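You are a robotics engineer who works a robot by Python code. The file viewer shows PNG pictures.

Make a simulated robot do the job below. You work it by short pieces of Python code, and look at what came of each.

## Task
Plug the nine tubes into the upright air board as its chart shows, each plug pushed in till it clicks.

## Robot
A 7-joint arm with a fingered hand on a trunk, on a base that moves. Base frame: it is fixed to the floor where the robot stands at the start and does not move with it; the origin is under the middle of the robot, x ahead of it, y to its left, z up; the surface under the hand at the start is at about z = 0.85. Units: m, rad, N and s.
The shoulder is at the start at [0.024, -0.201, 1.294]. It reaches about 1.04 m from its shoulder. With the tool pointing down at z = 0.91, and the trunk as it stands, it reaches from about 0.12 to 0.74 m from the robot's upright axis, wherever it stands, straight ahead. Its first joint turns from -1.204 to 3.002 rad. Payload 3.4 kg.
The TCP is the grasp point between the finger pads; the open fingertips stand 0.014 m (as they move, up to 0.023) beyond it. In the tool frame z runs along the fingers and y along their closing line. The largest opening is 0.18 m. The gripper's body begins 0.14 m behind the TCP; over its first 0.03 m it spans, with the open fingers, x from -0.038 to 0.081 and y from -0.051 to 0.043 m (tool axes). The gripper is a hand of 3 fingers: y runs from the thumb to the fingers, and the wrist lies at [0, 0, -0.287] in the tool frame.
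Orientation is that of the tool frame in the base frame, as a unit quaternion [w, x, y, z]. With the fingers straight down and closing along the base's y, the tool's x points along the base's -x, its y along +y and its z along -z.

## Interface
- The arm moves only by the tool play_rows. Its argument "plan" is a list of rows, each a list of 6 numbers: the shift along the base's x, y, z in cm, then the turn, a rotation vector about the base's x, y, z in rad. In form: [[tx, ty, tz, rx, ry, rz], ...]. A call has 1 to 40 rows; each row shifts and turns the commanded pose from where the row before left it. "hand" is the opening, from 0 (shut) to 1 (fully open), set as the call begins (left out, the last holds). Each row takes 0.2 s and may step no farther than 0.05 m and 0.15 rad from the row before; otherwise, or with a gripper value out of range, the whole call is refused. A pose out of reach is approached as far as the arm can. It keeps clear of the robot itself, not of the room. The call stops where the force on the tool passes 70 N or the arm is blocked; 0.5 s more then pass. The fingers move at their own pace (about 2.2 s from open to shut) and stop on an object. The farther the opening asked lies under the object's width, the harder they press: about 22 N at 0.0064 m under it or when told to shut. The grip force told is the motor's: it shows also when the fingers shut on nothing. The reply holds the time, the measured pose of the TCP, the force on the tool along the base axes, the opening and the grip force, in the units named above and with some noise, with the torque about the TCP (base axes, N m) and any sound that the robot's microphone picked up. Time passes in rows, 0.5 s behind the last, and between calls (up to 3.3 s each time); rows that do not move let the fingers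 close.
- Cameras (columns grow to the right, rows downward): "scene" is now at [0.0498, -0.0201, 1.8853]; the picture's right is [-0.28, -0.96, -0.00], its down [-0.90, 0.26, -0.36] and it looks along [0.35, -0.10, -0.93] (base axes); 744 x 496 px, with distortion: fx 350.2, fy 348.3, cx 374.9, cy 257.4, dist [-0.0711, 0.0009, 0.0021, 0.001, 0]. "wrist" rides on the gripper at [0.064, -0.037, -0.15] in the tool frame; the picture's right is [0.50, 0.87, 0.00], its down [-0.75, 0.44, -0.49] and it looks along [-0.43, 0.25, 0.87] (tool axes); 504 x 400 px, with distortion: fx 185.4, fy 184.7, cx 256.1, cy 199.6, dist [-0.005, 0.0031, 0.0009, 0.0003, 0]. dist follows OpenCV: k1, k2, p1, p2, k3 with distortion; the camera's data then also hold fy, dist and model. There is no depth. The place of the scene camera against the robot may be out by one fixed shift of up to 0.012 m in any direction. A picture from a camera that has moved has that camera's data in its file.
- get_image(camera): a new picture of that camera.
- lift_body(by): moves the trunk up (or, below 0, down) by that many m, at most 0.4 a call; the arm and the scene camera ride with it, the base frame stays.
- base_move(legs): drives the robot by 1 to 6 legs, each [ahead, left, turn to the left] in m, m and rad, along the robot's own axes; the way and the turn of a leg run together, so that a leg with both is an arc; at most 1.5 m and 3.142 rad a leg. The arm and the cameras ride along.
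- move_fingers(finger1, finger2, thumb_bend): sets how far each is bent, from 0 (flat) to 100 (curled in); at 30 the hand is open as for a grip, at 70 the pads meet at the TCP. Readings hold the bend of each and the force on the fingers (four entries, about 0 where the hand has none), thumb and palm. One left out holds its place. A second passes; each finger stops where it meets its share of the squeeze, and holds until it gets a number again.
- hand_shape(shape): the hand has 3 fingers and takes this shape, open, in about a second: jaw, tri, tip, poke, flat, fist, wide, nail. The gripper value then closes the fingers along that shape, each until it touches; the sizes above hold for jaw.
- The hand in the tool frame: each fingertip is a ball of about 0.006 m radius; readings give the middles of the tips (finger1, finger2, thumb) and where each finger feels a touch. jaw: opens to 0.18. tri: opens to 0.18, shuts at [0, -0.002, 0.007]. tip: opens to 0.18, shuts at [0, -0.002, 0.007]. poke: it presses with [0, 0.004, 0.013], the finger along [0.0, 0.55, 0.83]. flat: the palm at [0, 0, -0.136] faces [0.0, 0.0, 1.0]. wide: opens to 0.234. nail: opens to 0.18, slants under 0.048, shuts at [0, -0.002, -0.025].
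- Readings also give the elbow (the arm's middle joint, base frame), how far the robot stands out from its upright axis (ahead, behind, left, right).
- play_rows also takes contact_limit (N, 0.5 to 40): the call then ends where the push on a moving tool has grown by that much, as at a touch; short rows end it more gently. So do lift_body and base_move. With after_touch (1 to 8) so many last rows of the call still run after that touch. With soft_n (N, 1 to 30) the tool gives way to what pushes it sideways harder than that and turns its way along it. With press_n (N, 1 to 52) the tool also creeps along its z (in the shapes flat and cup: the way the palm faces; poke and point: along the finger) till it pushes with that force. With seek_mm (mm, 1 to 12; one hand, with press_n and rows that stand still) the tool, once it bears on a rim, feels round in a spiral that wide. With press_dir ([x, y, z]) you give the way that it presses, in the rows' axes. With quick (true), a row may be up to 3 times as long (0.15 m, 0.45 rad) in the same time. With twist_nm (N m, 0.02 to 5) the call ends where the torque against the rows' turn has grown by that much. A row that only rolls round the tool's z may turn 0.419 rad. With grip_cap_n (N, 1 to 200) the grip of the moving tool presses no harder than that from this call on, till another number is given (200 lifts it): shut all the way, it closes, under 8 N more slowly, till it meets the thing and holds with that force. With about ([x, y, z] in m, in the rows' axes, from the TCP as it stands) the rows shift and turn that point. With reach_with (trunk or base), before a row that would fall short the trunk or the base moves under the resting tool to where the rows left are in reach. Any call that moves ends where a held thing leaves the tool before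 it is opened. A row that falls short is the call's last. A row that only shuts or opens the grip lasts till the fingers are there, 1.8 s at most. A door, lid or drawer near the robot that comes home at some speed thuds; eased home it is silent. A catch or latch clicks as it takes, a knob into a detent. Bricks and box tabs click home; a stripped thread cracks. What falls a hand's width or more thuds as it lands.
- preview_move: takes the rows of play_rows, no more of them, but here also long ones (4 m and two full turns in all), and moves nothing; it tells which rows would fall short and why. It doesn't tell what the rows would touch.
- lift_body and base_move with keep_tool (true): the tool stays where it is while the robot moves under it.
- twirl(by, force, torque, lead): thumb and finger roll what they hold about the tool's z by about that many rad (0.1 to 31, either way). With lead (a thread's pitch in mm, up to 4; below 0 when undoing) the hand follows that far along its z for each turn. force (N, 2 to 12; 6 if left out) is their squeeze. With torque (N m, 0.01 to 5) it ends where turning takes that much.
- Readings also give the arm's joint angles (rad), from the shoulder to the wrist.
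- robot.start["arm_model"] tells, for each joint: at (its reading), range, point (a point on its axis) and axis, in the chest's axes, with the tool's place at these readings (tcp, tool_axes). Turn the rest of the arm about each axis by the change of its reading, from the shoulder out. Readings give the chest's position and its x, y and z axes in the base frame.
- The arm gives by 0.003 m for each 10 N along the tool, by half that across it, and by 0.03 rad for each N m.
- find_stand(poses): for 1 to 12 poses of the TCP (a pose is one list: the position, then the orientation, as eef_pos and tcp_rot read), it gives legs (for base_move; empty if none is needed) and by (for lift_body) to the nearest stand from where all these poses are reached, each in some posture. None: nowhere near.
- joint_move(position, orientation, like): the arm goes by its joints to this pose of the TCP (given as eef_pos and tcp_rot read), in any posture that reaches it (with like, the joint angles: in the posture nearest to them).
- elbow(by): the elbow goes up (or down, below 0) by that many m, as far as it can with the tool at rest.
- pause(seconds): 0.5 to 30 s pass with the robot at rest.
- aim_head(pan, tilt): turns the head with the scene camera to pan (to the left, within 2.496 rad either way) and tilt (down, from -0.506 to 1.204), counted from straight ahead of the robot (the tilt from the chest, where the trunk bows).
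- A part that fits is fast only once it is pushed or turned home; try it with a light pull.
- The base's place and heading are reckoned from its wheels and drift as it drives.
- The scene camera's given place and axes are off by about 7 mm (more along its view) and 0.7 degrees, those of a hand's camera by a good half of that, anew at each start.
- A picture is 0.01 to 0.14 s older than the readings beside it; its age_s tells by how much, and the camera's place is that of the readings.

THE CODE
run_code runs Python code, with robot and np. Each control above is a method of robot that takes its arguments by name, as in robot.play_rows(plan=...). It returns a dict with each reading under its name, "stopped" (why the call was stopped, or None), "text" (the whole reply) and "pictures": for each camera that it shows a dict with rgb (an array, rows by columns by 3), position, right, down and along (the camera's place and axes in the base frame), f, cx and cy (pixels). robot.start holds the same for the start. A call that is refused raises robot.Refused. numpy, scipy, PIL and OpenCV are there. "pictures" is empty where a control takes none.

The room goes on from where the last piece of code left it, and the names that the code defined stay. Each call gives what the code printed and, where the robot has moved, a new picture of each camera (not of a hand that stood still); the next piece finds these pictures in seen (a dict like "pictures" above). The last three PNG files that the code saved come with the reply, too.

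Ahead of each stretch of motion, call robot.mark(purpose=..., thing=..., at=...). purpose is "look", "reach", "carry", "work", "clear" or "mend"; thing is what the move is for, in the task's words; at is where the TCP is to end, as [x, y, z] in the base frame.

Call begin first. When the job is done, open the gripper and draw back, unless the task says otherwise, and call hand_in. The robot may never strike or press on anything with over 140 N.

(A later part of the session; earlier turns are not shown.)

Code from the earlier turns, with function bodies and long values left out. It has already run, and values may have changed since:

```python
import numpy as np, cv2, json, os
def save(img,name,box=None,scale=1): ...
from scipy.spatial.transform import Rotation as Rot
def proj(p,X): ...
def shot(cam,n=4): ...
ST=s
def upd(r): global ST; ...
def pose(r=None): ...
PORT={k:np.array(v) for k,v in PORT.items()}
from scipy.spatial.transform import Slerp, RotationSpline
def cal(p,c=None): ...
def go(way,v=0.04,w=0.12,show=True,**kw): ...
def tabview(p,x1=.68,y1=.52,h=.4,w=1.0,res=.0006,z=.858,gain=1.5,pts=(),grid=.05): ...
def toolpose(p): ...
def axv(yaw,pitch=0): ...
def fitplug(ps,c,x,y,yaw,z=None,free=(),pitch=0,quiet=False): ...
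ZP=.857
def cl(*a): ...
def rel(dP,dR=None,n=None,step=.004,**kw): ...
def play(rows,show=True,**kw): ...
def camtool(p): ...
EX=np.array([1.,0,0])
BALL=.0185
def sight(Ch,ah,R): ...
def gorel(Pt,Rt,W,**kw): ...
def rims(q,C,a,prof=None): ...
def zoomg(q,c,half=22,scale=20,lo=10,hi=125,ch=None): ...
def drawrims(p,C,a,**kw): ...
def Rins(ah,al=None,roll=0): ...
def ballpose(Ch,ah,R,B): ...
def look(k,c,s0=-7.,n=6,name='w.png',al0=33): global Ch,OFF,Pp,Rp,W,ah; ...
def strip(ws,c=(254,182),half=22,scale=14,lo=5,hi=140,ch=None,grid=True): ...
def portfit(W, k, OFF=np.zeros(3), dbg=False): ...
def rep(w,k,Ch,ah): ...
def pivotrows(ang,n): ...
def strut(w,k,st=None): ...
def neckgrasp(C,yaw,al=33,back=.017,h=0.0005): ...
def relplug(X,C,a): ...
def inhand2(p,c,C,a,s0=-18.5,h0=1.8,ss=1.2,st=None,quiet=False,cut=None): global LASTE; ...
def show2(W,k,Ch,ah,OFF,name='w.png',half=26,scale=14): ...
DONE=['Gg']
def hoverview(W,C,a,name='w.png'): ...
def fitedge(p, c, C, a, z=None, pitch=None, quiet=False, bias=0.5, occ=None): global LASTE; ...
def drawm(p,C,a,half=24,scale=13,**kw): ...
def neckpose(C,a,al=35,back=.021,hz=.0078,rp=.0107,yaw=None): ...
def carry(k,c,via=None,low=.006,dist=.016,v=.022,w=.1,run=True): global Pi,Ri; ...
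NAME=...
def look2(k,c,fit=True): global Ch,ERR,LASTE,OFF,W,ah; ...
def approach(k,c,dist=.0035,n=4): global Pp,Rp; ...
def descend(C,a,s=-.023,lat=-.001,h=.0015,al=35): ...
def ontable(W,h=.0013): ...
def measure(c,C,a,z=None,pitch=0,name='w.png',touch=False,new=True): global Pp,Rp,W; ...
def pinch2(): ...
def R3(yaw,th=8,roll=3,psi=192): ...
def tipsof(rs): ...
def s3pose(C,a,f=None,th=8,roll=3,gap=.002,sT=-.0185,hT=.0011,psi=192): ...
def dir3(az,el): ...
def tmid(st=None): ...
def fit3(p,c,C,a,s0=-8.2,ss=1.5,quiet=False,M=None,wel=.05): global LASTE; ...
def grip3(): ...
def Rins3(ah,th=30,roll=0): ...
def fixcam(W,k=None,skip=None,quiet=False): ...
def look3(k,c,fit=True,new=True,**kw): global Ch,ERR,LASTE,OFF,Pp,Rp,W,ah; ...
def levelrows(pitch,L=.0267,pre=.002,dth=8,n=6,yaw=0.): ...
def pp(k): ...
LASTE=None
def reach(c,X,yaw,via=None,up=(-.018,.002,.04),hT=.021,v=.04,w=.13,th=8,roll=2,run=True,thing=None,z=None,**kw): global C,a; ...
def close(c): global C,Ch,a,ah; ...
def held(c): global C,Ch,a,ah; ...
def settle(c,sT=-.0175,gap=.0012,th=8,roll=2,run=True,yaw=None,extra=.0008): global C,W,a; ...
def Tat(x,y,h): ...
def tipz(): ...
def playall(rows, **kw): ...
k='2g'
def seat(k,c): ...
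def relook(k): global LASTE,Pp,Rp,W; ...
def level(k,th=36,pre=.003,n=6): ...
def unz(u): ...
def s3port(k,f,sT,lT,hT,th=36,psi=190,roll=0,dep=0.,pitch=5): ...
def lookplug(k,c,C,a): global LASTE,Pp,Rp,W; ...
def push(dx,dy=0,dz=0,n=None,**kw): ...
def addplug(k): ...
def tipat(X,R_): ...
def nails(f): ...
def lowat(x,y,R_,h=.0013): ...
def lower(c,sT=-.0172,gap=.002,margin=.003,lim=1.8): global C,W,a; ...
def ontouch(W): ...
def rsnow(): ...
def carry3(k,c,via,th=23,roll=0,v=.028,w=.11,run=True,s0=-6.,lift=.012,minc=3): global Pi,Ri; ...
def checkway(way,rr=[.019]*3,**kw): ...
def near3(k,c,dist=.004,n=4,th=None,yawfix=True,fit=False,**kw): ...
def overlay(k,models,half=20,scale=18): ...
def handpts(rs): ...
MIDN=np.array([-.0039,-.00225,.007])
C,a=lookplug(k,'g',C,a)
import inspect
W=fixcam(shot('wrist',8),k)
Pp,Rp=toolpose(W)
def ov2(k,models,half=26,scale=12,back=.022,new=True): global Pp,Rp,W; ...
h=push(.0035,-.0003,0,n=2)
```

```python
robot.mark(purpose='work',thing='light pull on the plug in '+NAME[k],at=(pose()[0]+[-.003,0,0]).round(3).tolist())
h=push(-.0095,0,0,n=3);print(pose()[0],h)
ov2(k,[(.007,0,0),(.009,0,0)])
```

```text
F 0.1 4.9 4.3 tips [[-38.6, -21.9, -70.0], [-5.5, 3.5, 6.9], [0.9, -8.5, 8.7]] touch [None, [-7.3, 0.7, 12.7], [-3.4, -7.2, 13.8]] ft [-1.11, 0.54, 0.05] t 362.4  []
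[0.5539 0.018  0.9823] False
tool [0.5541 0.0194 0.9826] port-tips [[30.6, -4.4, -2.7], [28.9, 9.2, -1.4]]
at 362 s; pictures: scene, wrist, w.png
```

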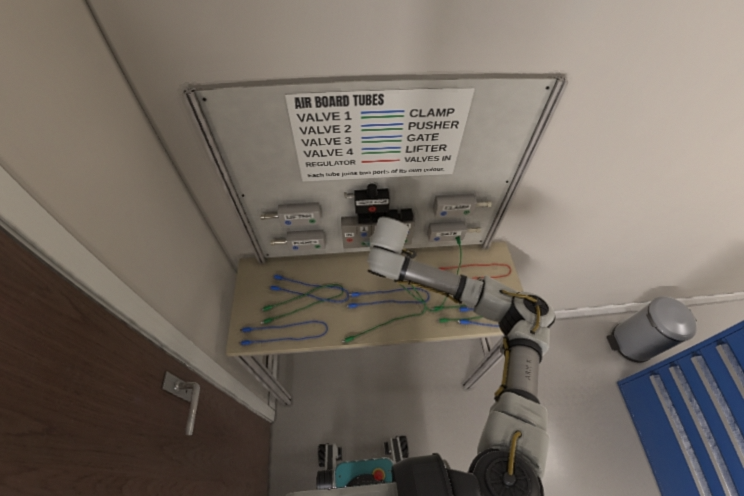

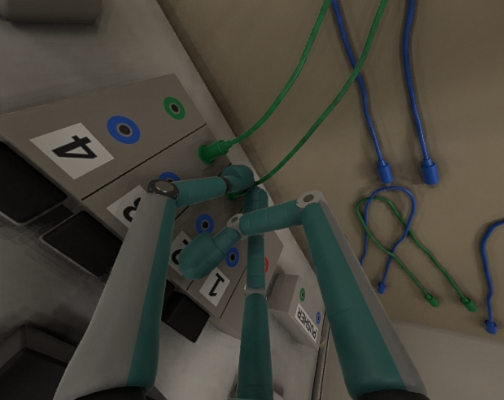

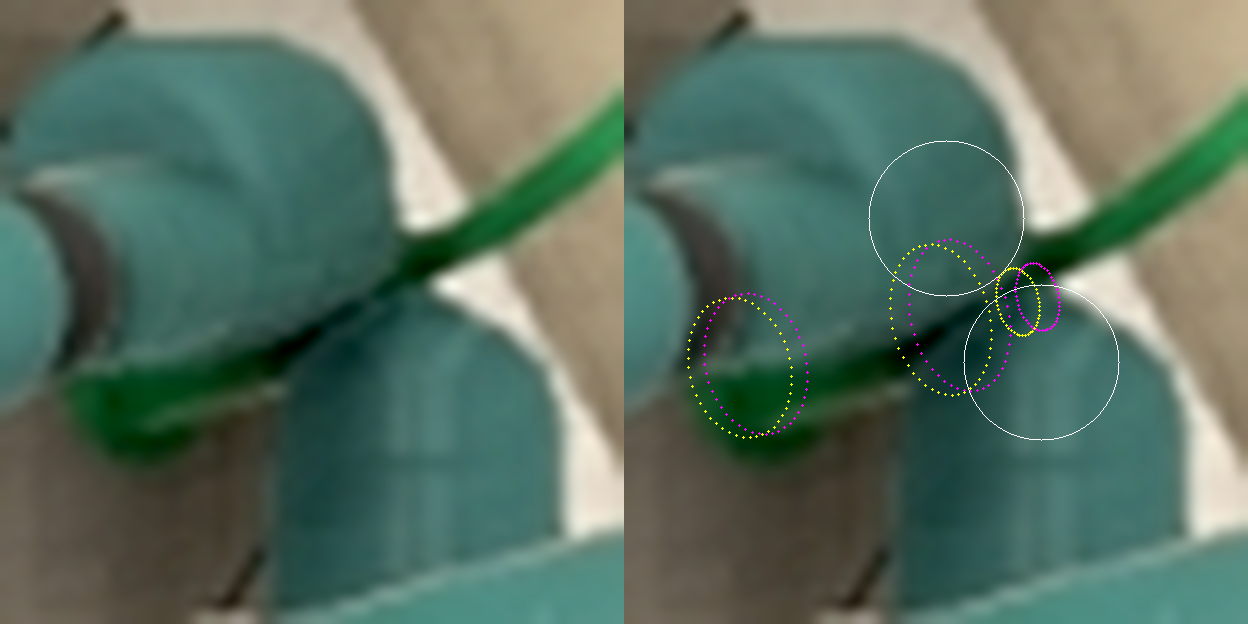

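```python
h=push(-.005,0,0,n=2);print(pose()[0],h)
ov2(k,[(.007,0,0),(.009,0,0)])
S=shot('scene',6);save(tabview(cal(S),gain=1.6),'s.png')
```

```text
  F 0.2 2.3 2.6 tips [[-38.6, -21.9, -70.0], [-4.3, 5.1, 7.0], [0.0, -3.6, 11.4]] touch [None, [-6.2, 1.5, 13.7], [-1.7, 0.1, 12.4]] ft [1.33, 0.58, 2.43] t 363.9  []
[0.5503 0.016  0.9813] False
tool [0.55   0.0184 0.9822] port-tips [[36.2, -4.1, -1.4], [33.3, 5.5, 2.1]]
at 364 s; pictures: scene, wrist, w.png, s.png
```

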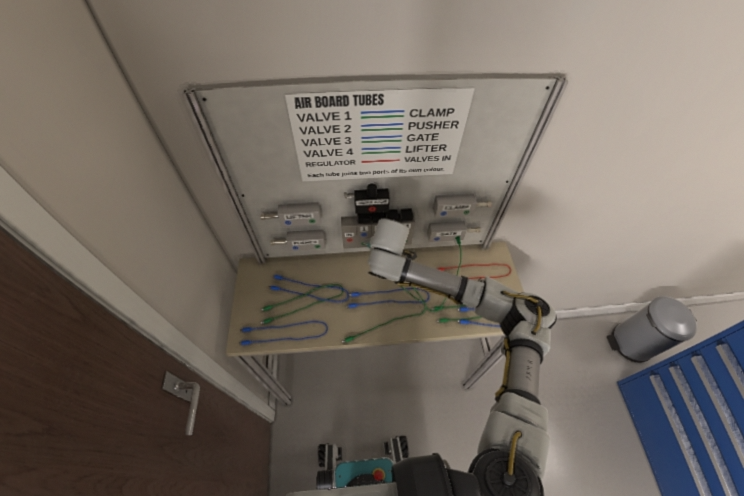

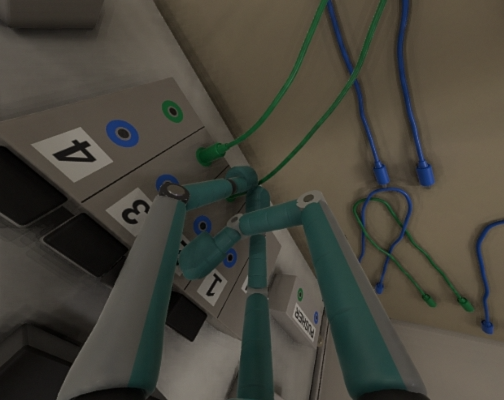

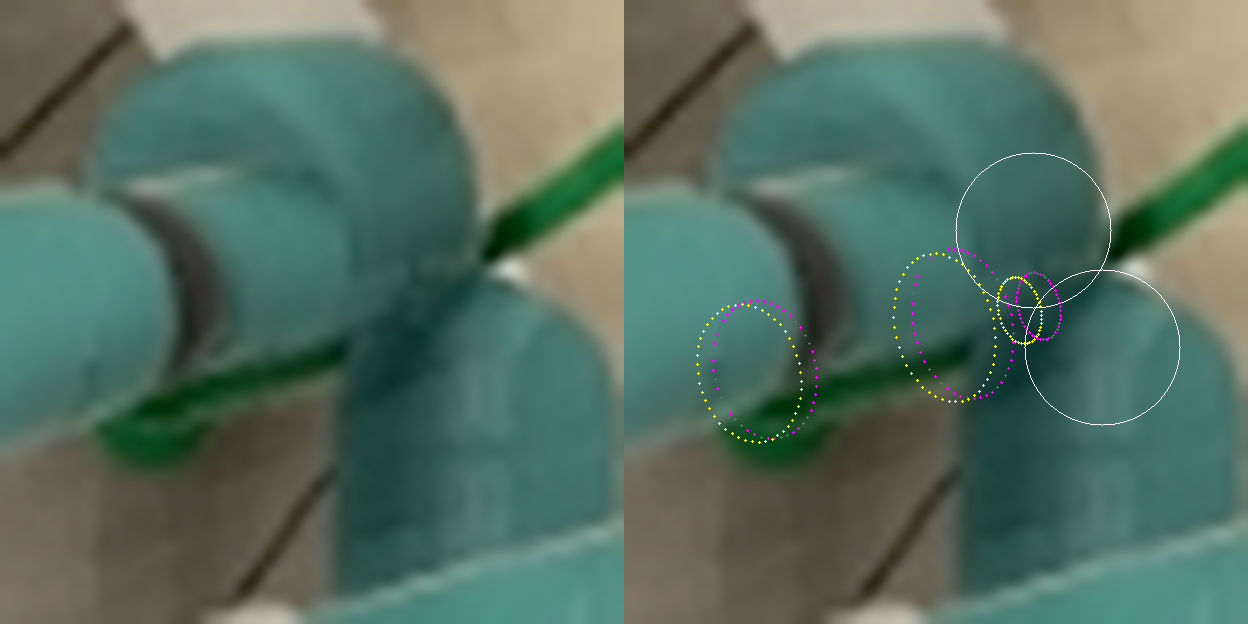

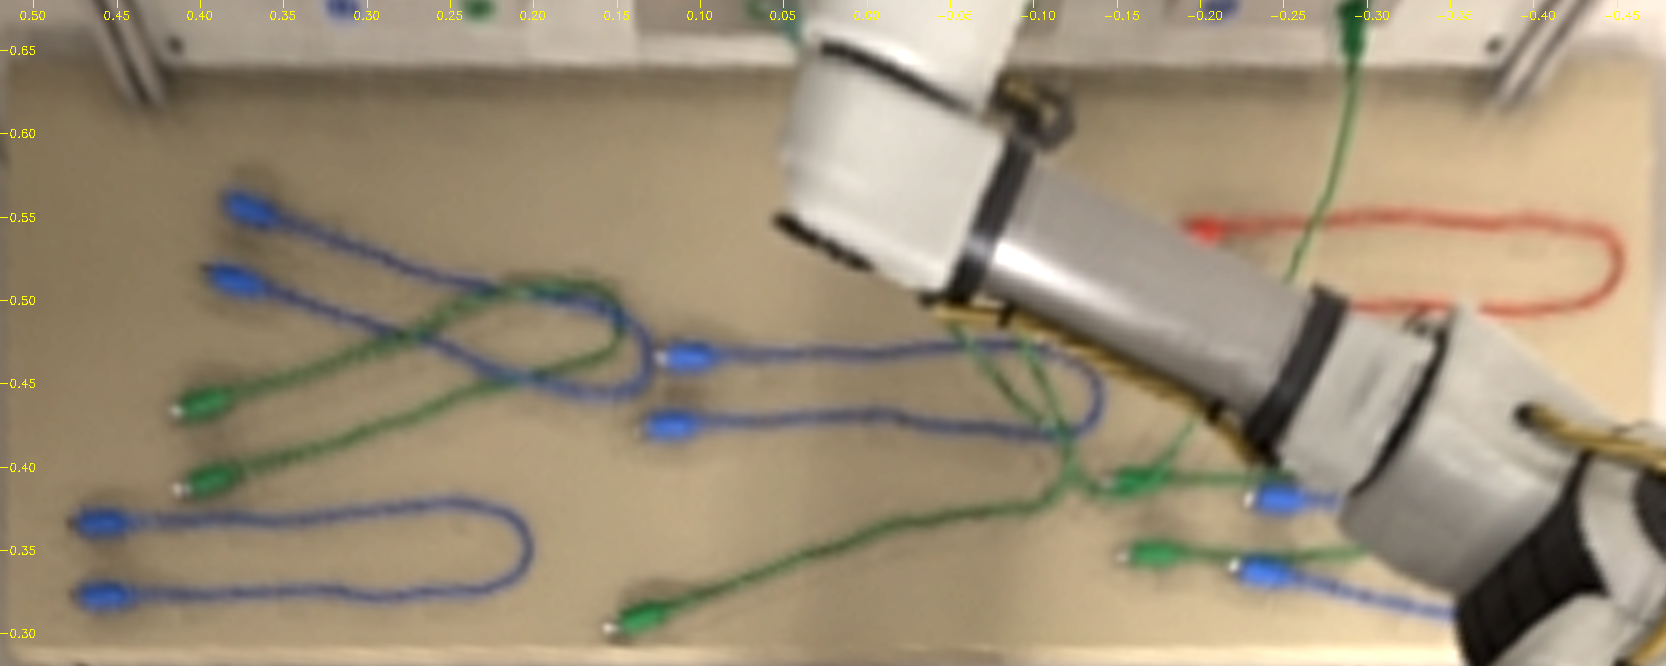

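```python
DONE.append('2g');addplug('2g')
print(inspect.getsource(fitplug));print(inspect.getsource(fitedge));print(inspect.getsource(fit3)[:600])
def RB(yaw,th=25,roll=0): return R3(yaw,th,roll,210)
def yawof(a): return float(np.rad2deg(np.arctan2(a[1],a[0])))
def bpose(C,a,s=-.0168,th=25,dz=.0016,mid=MIDN,roll=0):
    R=RB(yawof(a),th,roll);return C+s*a+[0,0,dz]-R@mid,R
RSB=[-.044,.0156,.0156]
def reachB(c,X,yaw,via=None,up=(-.03,0,.022),h=.024,back=.006,v=.04,w=.13,th=25,run=True,thing=None,z=None,opn=66,s=-.0168,**kw):
    global C,a
    C=np.array([X[0],X[1],ZP]);a=axv(yaw)
    Pt,Rt=bpose(C,a,s=s-back,th=th,dz=h);P,R=pose();sl=Slerp([0,1],Rot.from_matrix([R,Rt]))
    way=[]
    if up is not None: way.append((P+up,sl(.02).as_matrix()))
    if via is None:
        m=(P+Pt)/2;m[2]=max(P[2]+.01,Pt[2]+.08);m[0]=min(m[0],.49);via=[(m,.55)]
    way+=[(np.array(p_),sl(t_).as_matrix()) for p_,t_ in via]+[(Pt+[0,0,.03],sl(.97).as_matrix()),(Pt,Rt)]
    ok=checkway(way,RSB,v=v,w=w)
    if not run or ok<-50: print('NOT RUN');return
    if opn:
        robot.mark(purpose='clear',thing='plug in port '+NAME[DONE[-1]],at=(P+up).round(3).tolist())
        upd(robot.move_fingers(finger2=opn,thumb_bend=opn));grip3()
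    robot.mark(purpose='reach',thing=thing or {'g':'green','b':'blue','r':'red'}[c]+' tube plug',at=(Pt-[0,0,h]).round(3).tolist())
    go(way,v=v,w=w,show=False,**kw);grip3();print(ST['joint angles'])
    C,a=measure(c,C,a,z=z)
reachB('g',(.312,.137),108,run=False)
print(robot.start['arm_model'])
```

```text
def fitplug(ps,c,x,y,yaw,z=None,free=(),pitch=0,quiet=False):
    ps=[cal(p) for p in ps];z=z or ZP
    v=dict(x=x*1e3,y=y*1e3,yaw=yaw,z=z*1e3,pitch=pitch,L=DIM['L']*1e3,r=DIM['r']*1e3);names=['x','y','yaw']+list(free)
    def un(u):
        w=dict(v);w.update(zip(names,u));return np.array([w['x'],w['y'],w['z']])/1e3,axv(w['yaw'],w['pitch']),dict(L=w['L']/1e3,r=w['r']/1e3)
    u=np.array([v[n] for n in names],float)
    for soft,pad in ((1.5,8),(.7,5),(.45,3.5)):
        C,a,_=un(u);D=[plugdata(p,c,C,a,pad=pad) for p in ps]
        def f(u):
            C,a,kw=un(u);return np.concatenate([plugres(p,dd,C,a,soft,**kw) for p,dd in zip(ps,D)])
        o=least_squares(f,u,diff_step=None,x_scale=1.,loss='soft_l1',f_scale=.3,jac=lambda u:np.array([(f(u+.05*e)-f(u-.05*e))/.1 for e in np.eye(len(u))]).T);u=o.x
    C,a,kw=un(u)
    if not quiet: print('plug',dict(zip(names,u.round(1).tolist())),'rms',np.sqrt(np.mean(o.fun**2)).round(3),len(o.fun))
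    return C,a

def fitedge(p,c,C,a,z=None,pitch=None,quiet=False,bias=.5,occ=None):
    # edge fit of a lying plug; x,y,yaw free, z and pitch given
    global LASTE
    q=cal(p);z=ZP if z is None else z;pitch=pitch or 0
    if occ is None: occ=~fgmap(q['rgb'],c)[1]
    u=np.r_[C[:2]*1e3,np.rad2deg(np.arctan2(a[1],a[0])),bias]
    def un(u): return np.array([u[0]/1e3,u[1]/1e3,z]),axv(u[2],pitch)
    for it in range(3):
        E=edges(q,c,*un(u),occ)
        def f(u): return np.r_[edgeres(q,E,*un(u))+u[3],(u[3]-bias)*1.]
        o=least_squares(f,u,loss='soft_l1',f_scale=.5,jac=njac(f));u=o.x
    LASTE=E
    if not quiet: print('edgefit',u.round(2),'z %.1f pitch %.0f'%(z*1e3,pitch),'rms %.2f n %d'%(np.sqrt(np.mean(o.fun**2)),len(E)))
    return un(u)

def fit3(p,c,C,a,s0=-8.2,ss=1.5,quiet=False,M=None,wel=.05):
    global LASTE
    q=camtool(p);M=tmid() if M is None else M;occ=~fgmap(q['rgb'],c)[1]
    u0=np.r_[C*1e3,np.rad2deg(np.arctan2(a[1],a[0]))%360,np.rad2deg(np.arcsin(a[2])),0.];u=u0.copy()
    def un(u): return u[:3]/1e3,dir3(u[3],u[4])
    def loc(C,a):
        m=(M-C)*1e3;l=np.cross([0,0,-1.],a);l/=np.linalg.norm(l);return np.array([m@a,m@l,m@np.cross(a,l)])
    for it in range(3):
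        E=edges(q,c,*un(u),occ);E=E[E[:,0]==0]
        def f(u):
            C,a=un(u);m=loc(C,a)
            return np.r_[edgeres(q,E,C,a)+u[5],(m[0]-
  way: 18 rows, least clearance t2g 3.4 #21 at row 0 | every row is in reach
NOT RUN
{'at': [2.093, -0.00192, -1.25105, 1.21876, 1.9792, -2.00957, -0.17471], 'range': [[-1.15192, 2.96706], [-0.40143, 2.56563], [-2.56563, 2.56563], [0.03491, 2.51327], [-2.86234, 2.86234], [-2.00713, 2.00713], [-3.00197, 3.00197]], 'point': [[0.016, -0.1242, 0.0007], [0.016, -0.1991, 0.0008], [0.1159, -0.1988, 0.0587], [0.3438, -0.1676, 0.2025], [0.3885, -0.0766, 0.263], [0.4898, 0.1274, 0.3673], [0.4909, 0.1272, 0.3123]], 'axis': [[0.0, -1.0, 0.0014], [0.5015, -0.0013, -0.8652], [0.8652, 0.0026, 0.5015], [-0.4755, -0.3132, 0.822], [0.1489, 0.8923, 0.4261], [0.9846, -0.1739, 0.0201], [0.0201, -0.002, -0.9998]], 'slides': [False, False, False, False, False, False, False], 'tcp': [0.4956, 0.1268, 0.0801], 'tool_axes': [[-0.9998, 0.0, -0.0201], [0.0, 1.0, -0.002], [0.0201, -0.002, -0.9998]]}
at 364 s; pictures: scene, wrist
```

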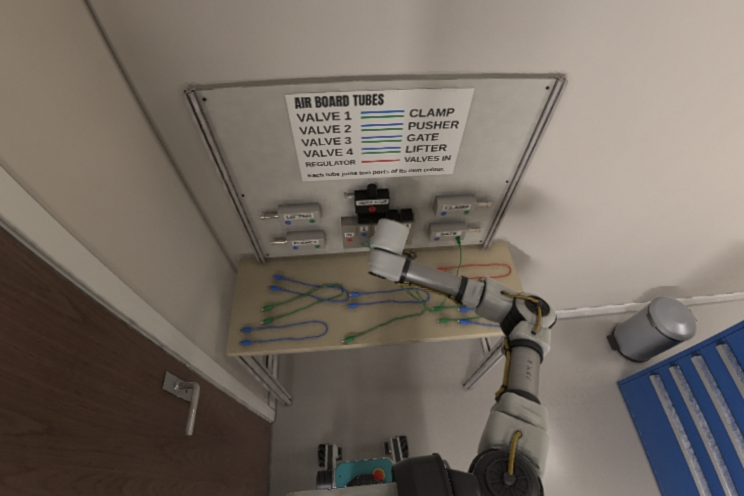

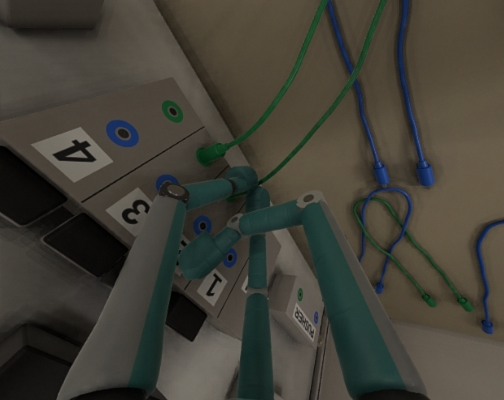

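```python
reachB('g',(.312,.137),108)
```

```text
way: 18 rows, least clearance t2g 3.4 #21 at row 0 | every row is in reach
  F 0.0 0.0 0.1 tips [[-38.6, -21.9, -70.0], [-13.0, 7.7, 7.9], [0.4, -14.7, 7.7]] touch [None, None, None] ft [0.17, -0.19, 0.69] t 364.9  []
  F 0.1 0.0 0.0 tips [[-38.6, -21.9, -70.0], [-13.0, 7.7, 7.9], [-0.2, -15.7, 7.5]] touch [None, None, None] ft [0.3, 0.0, -1.0] t 369.0  []
[1.171, 0.731, -1.435, 2.005, 1.497, -1.215, -2.772]
edgefit [315.52 138.2  102.9    0.83] z 857.0 pitch 0 rms 0.54 n 14
tips rel. plug [[-20.6, 0.7, 111.2], [-21.8, 13.1, 25.0], [-19.2, -13.4, 25.7]] pic-eef [ 3.1 -0.6  0. ]
at 369 s; pictures: scene, wrist, w.png
```

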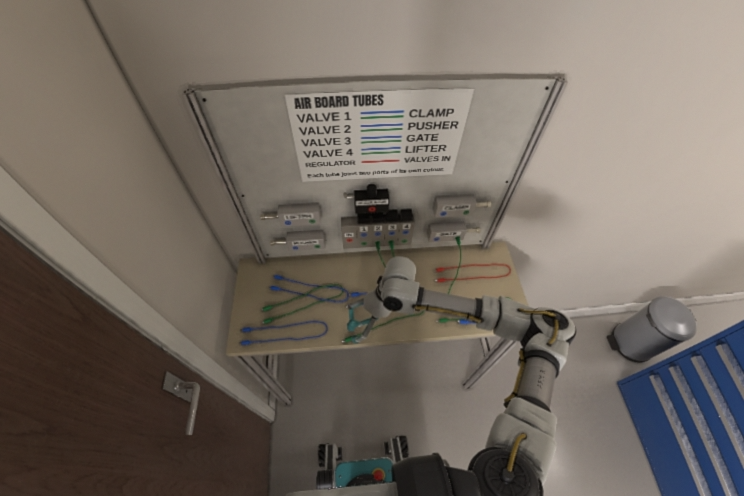

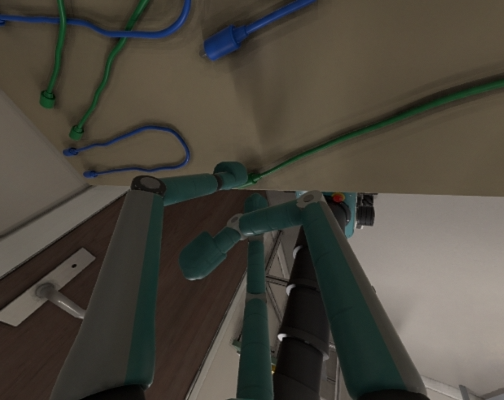

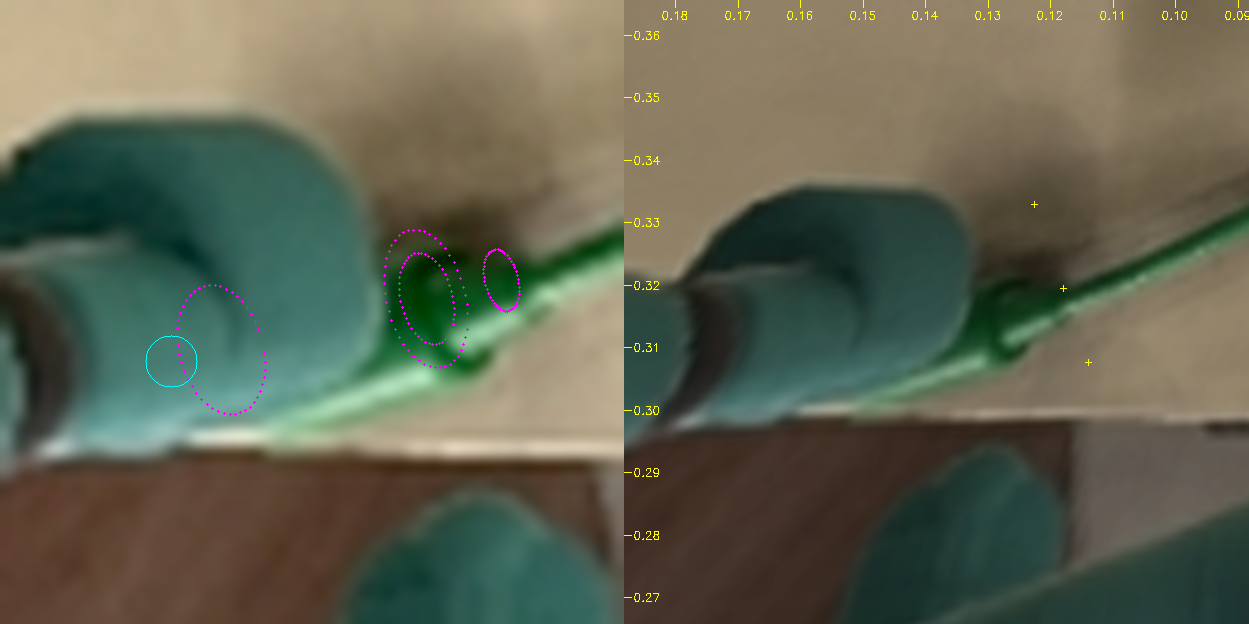

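```python
q=cal(W)
C=np.array([.3122,.1385,ZP]);a=axv(108)
im=drawm(W,C,a,24,13)
save(np.hstack([im,tabview(q,x1=.34,y1=.17,h=.0624,w=.08,res=.0001,z=ZP,grid=.01,gain=2)[:624]]),'w.png')
W66=dict(W)
# candidates for hover
im=np.clip(W['rgb']*1.6,0,255).astype(np.uint8);qt=camtool(W);im=cv2.resize(im,None,fx=4,fy=4,interpolation=cv2.INTER_CUBIC)
for (h,back,lat),col in zip([(.04,-.004,0),(.03,-.012,0),(.02,0,-.018),(.05,0,0)],[(255,0,255),(255,255,0),(0,255,255),(255,0,0)]):
    C0=np.zeros(3);a0=axv(0);Pt,Rt=bpose(C0,a0,s=-.0168-back,dz=h);Pt=Pt+[0,lat,0]
    for rg in rims(qt,Rt.T@(C0-Pt),Rt.T@a0,[(12.,6.2),(-11.5,6.2),(-19.5,2.7)]):
        for p_ in rg: cv2.circle(im,(int(p_[0]*4+1.5),int(p_[1]*4+1.5)),1,col,-1)
save(im[500:1000,700:1400],'s.png')
```

```text
Traceback (most recent call last):
  File "code232", line 4, in <module>
    save(np.hstack([im,tabview(q,x1=.34,y1=.17,h=.0624,w=.08,res=.0001,z=ZP,grid=.01,gain=2)[:624]]),'w.png')
         ~~~~~~~~~^^^^^^^^^^^^^^^^^^^^^^^^^^^^^^^^^^^^^^^^^^^^^^^^^^^^^^^^^^^^^^^^^^^^^^^^^^^^^^^^^^
ValueError: all the input array dimensions except for the concatenation axis must match exactly, but along dimension 0, the array at index 0 has size 624 and the array at index 1 has size 623
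at 369 s; pictures: none, as the robot has not moved
```

```python
def hs(*ims):
    h=min(i.shape[0] for i in ims);return np.hstack([i[:h] for i in ims])
save(hs(drawm(W,C,a,24,13),tabview(q,x1=.34,y1=.17,h=.0624,w=.08,res=.0001,z=ZP,grid=.01,gain=2)),'w.png')
W66=dict(W)
im=np.clip(W['rgb']*1.6,0,255).astype(np.uint8);qt=camtool(W);im=cv2.resize(im,None,fx=4,fy=4,interpolation=cv2.INTER_CUBIC)
for (h,back,lat),col in zip([(.04,-.004,0),(.03,-.012,0),(.02,0,-.018),(.05,0,0)],[(255,0,255),(255,255,0),(0,255,255),(255,0,0)]):
    C0=np.zeros(3);a0=axv(0);Pt,Rt=bpose(C0,a0,s=-.0168-back,dz=h);Pt=Pt+[0,lat,0]
    for rg in rims(qt,Rt.T@(C0-Pt),Rt.T@a0,[(12.,6.2),(-11.5,6.2),(-19.5,2.7)]):
        for p_ in rg: cv2.circle(im,(int(p_[0]*4+1.5),int(p_[1]*4+1.5)),1,col,-1)
save(im[500:1000,700:1400],'s.png')
```

```text
at 369 s; pictures: w.png, s.png
```

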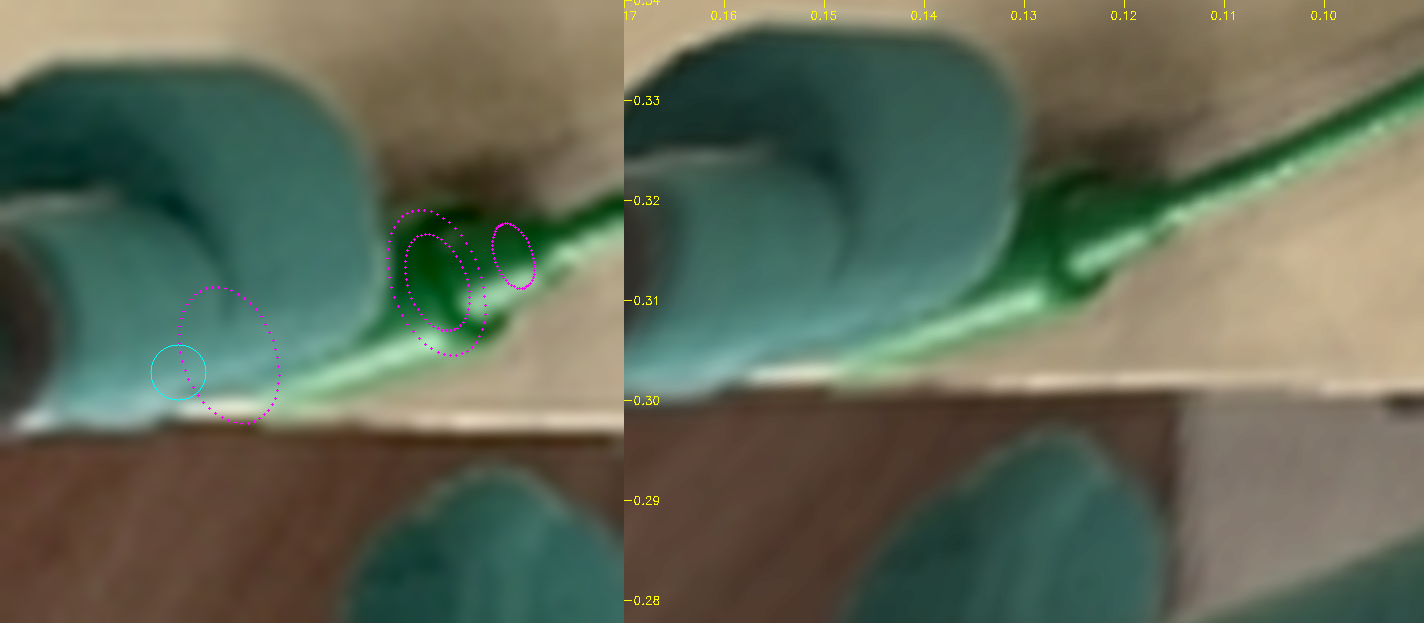

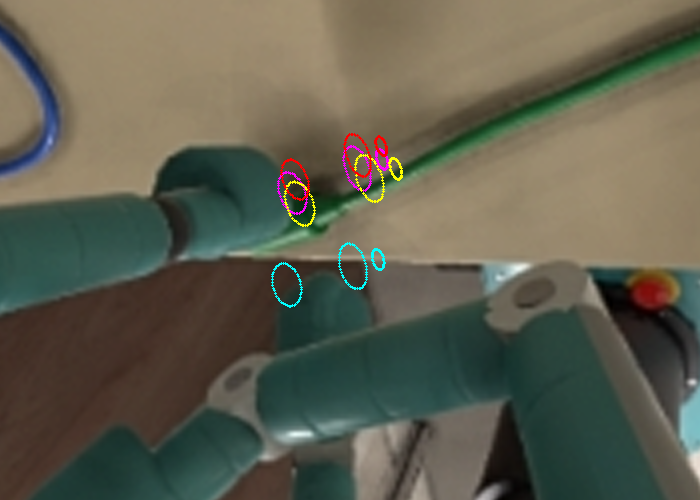

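```python
C=np.array([.3124,.1355,ZP]);a=axv(109)
def lowerB(c,s=-.0168,th=25,mid=None,margin=.002,lim=1.6,meas=True):
    global W,C,a,Pp,Rp
    Pt,Rt=bpose(C,a,s=s,th=th,dz=.0016+margin,mid=MIDN if mid is None else mid)
    dP=Pt-Pp;dR=Rot.from_matrix(Rt@Rp.T).as_rotvec()
    print('  move',(dP*1e3).round(1),np.rad2deg(dR).round(1),cl(Pt,Rt,RSB))
    play(rel(dP*[.6,.6,.2],dR*.6,n=1)+rel(dP*[.4,.4,.3],dR*.4,n=1)+rel(dP*[0,0,.3],n=1)+rel(dP*[0,0,.2],n=1),show=False,grip_cap_n=40)
    r=play(rel([0,0,-.0084],n=12),contact_limit=lim,show=False);grip3();tipz()
    W=shot('wrist',6);Pp,Rp=toolpose(W);f=np.array(ST['fingertips']);print('  tips z (pic)',((Pp+f@Rp.T)[1:,2]*1e3-850.3).round(1),'rel plug',relplug(Pp+f[1:]@Rp.T,C,a).tolist())
    q=cal(W);save(hs(drawm(W,C,a,24,13),tabview(q,x1=C[0]+.031,y1=C[1]+.035,h=.0624,w=.08,res=.0001,z=ZP,grid=.01,gain=2)),'w.png')
lowerB('g')
```

```text
move [ -3.1   4.5 -21. ] [-0.3  0.2  1.2] t2g 86.2 #72
  F 0.0 0.8 0.0 tips [[-38.6, -21.9, -70.0], [-13.2, 7.8, 7.1], [-0.2, -15.7, 7.5]] touch [None, [-11.1, 11.3, 14.3], None] ft [-0.1, 0.0, 1.0] t 372.4 stopped in row 9: the force on the tool changed by as much as was asked; the commanded pose now lies on the row's line, as far along as the tool got []
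  tip heights (eef) [93.2  7.8  7.7]
  tips z (pic) [6.4 6.3] rel plug [[-12.9, 14.4, -0.3], [-12.2, -12.5, -0.4]]
at 372 s; pictures: scene, wrist, w.png
```

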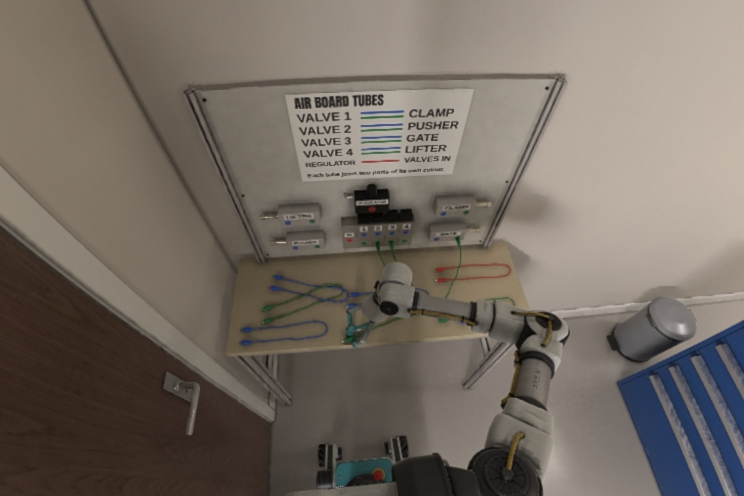

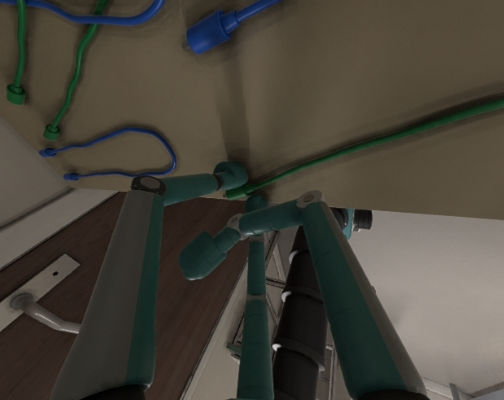

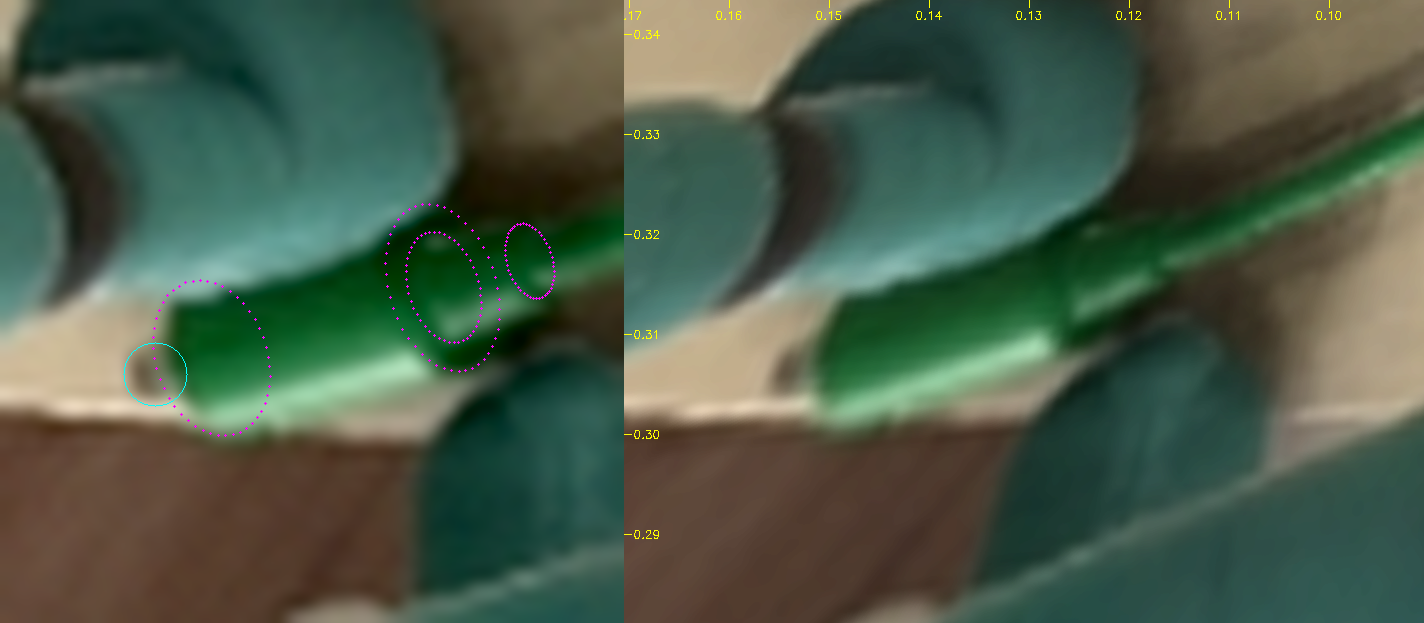

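```python
def touchW(W,h=.0079):
    Pp,Rp=toolpose(W);f=np.array(ST['fingertips']);z=(Pp+f@Rp.T)[1:,2].min()
    q=dict(W);q['position']=np.array(W['position'])+[0,0,.8503+h-z];print('  touch z corr %.1f'%((.8503+h-z)*1e3));return q
W=touchW(W);C,a=measure('g',C,a,new=False)
def closeB(s=-.0168,num=69.9,rho=.0083,up=.0004):
    f=np.array(ST['fingertips']);mid=np.array([-.866*rho/2,(.5*rho-rho)/2,(f[1,2]+f[2,2])/2]);m0=(f[1]+f[2])/2
    e=relplug(Pp+Rp@mid,C,a)/1e3;l=np.cross([0,0,1],a)
    dP=(s-e[0])*a-e[1]*l;dP[2]=(Rp@(m0-mid))[2]+up
    print('  shift',(dP*1e3).round(1));play(rel(dP,n=2),show=False)
    upd(robot.move_fingers(finger2=num,thumb_bend=num));grip3();tipz()
closeB()
held('g')
```

```text
touch z corr 1.6
edgefit [312.62 137.33 107.29   1.48] z 857.0 pitch 0 rms 0.77 n 33
tips rel. plug [[-14.1, 1.8, 86.8], [-15.0, 14.7, 1.3], [-13.5, -12.1, 1.2]] pic-eef [ 2.6 -0.1  0.2]
  shift [1.  1.1 1.9]
  F 0.1 3.2 3.1 tips [[-38.6, -21.9, -70.0], [-7.8, 4.1, 7.7], [-0.3, -9.1, 8.2]] touch [None, [-5.7, 1.3, 8.8], [-2.0, -5.1, 8.8]] ft [0.0, -0.27, 0.49] t 374.8  []
  tip heights (eef) [94.9  7.7  7.4]
edgefit [297.75 145.12  99.69   0.5 ] z 857.0 pitch 0 rms 0.31 n 5
tips rel. plug [[-23.8, -14.8, 88.8], [-27.8, -8.5, 1.6], [-25.0, -23.4, 1.3]] pic-eef [ 1.6 -1.1  0.6]
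  touches rel plug [[-27.1, -11.9, 0.5], [-25.9, -19.2, 0.5]]
  in hand [-31.7  -5.3  21.4] az 220.5
at 375 s; pictures: scene, wrist, w.png
```

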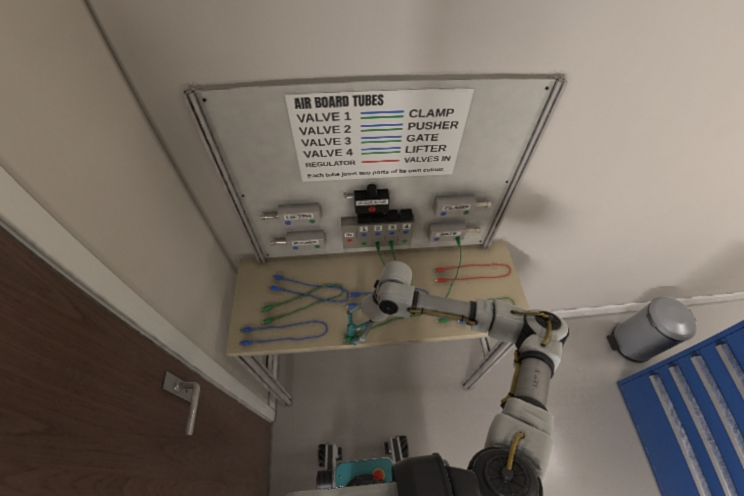

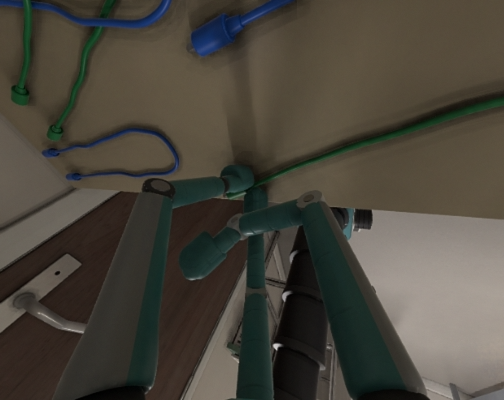

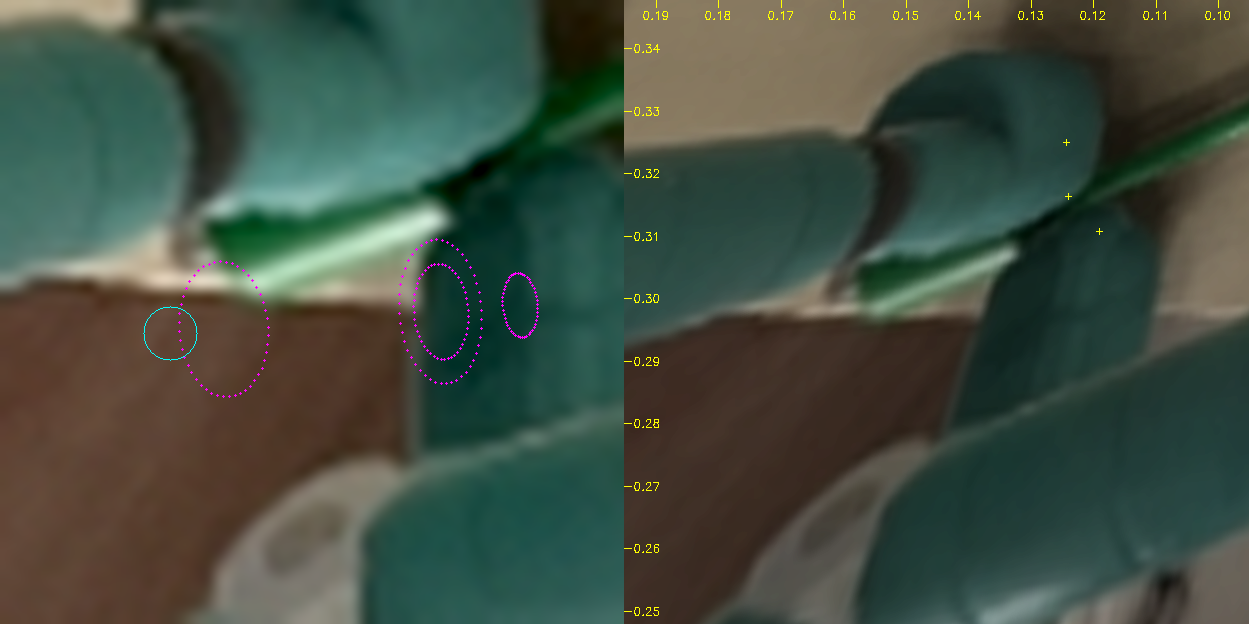

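```python
k='Pg'
a=axv(108);ah=Rp.T@a
def tipmid():
    f=np.array(ST['fingertips']);return (f[1]+f[2])/2
Ch=tipmid()+Rp.T@np.array([0,0,-.001])+.0168*ah
def showh(Ch,ah,W,half=22,scale=14,E=None,name='w.png'):
    qt=camtool(W);im,f=zoomg(qt,proj(qt,Ch-.002*ah),half,scale,5,140);im2=im.copy()
    for rg in rims(qt,Ch,ah,[(12.,6.2),(-11.5,6.2),(-19.5,2.7)]):
        for pt in f(rg): cv2.circle(im2,(int(round(pt[0])),int(round(pt[1]))),1,(255,0,255),-1)
    B=Ch+BALL*ah;b=f(proj(qt,B));cv2.circle(im2,(int(b[0]),int(b[1])),int(scale*2.6*qt['f']/np.linalg.norm(B-qt['position'])/1e3),(0,255,255),1)
    if E is not None:
        for pt in f(E[:,1:]): cv2.circle(im2,(int(round(pt[0])),int(round(pt[1]))),2,(255,255,255),-1)
    out=np.hstack([im,im2])
    if name: save(out,name)
    return out
Wt=dict(W);showh(Ch,ah,Wt,name='s.png')
robot.mark(purpose='carry',thing='plug to port '+NAME[k],at=(PORT[k]-[.05,0,0]).round(3).tolist())
upd(robot.move_fingers(finger2=70.3,thumb_bend=70.3));grip3()
playall(rel([.003,0,.016],n=3));grip3()
W=shot('wrist',6);showh(Ch,ah,W)
```

```text
F 0.1 8.6 7.1 tips [[-38.6, -21.9, -70.0], [-6.4, 5.8, 7.8], [-0.6, -6.4, 7.8]] touch [None, [-5.3, 3.9, 11.0], [-2.1, -3.1, 9.0]] ft [0.15, -0.23, 3.45] t 375.7  []
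  F 0.0 6.4 5.8 tips [[-38.6, -21.9, -70.0], [-5.4, 5.7, 7.9], [-0.1, -5.7, 8.0]] touch [None, [-4.8, 2.9, 9.6], [-2.3, -3.0, 9.6]] ft [-0.1, 0.4, -0.4] t 376.8  []
at 377 s; pictures: scene, wrist, s.png, w.png
```

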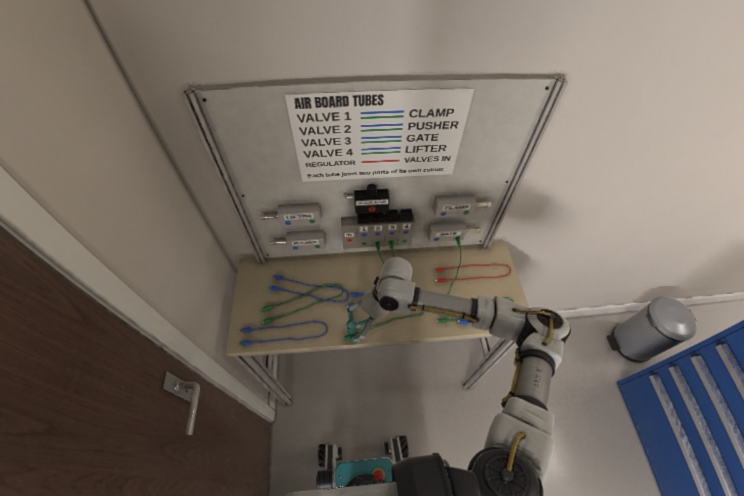

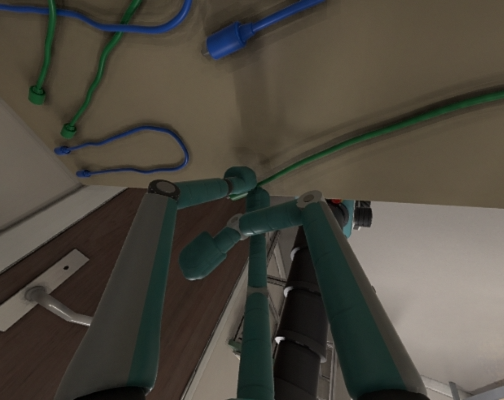

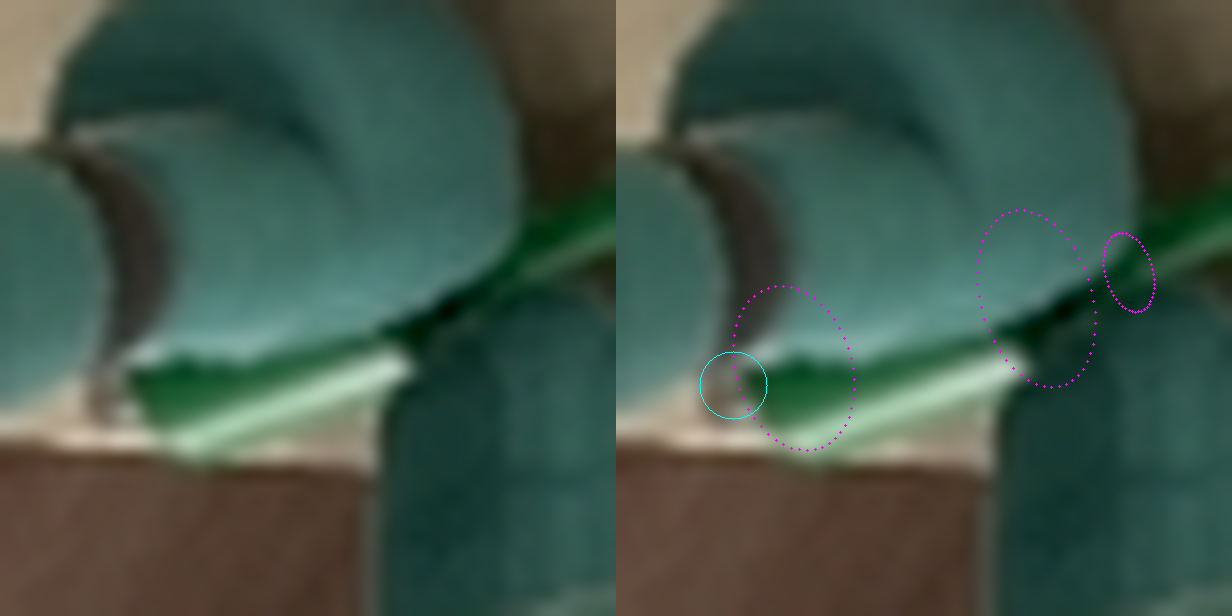

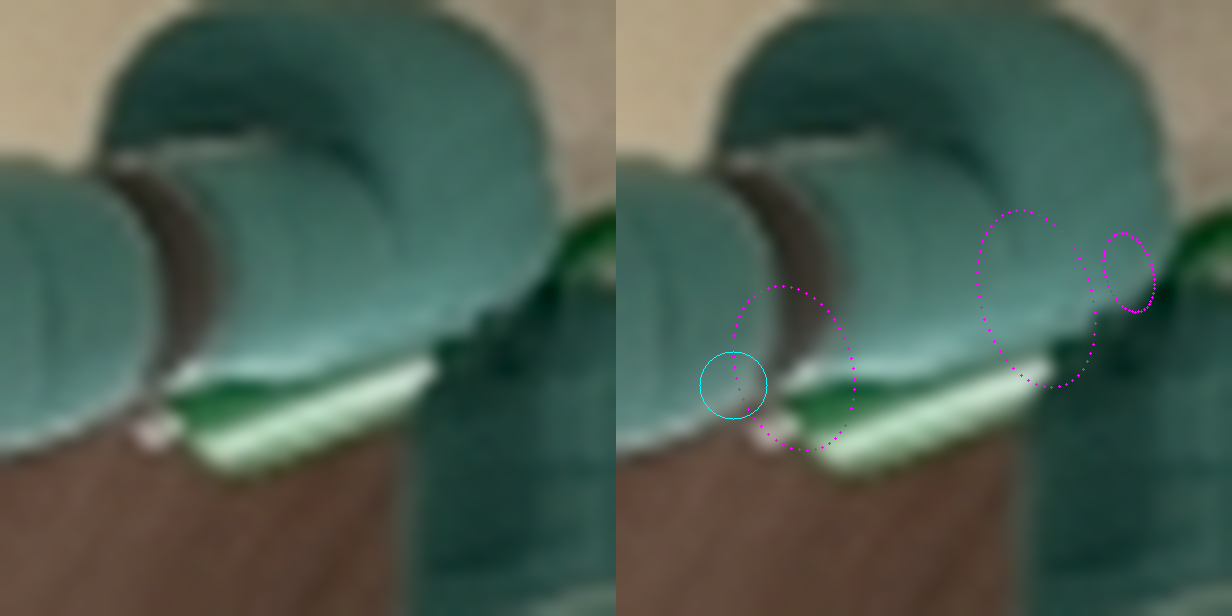

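```python
def fitB(W,c,ah0,s0=-16.8,ss=.8,wel=.1,name='w.png'):
    global Ch,ah
    M=tmid();Ch=M-s0/1e3*ah0
    Ch,ah=fit3(W,c,Ch,ah0,s0=s0,ss=ss,wel=wel);showh(Ch,ah,W,E=LASTE,name=name)
fitB(W,'g',ah)
```

```text
inhand C [-15.4  -8.8  17.5] az 216.6 el 27.9 bias 0.01 pinch at [-16.7   0.    0. ] ball [-28.5 -18.6  26.1] rms 0.15 n 4
at 377 s; pictures: w.png
```

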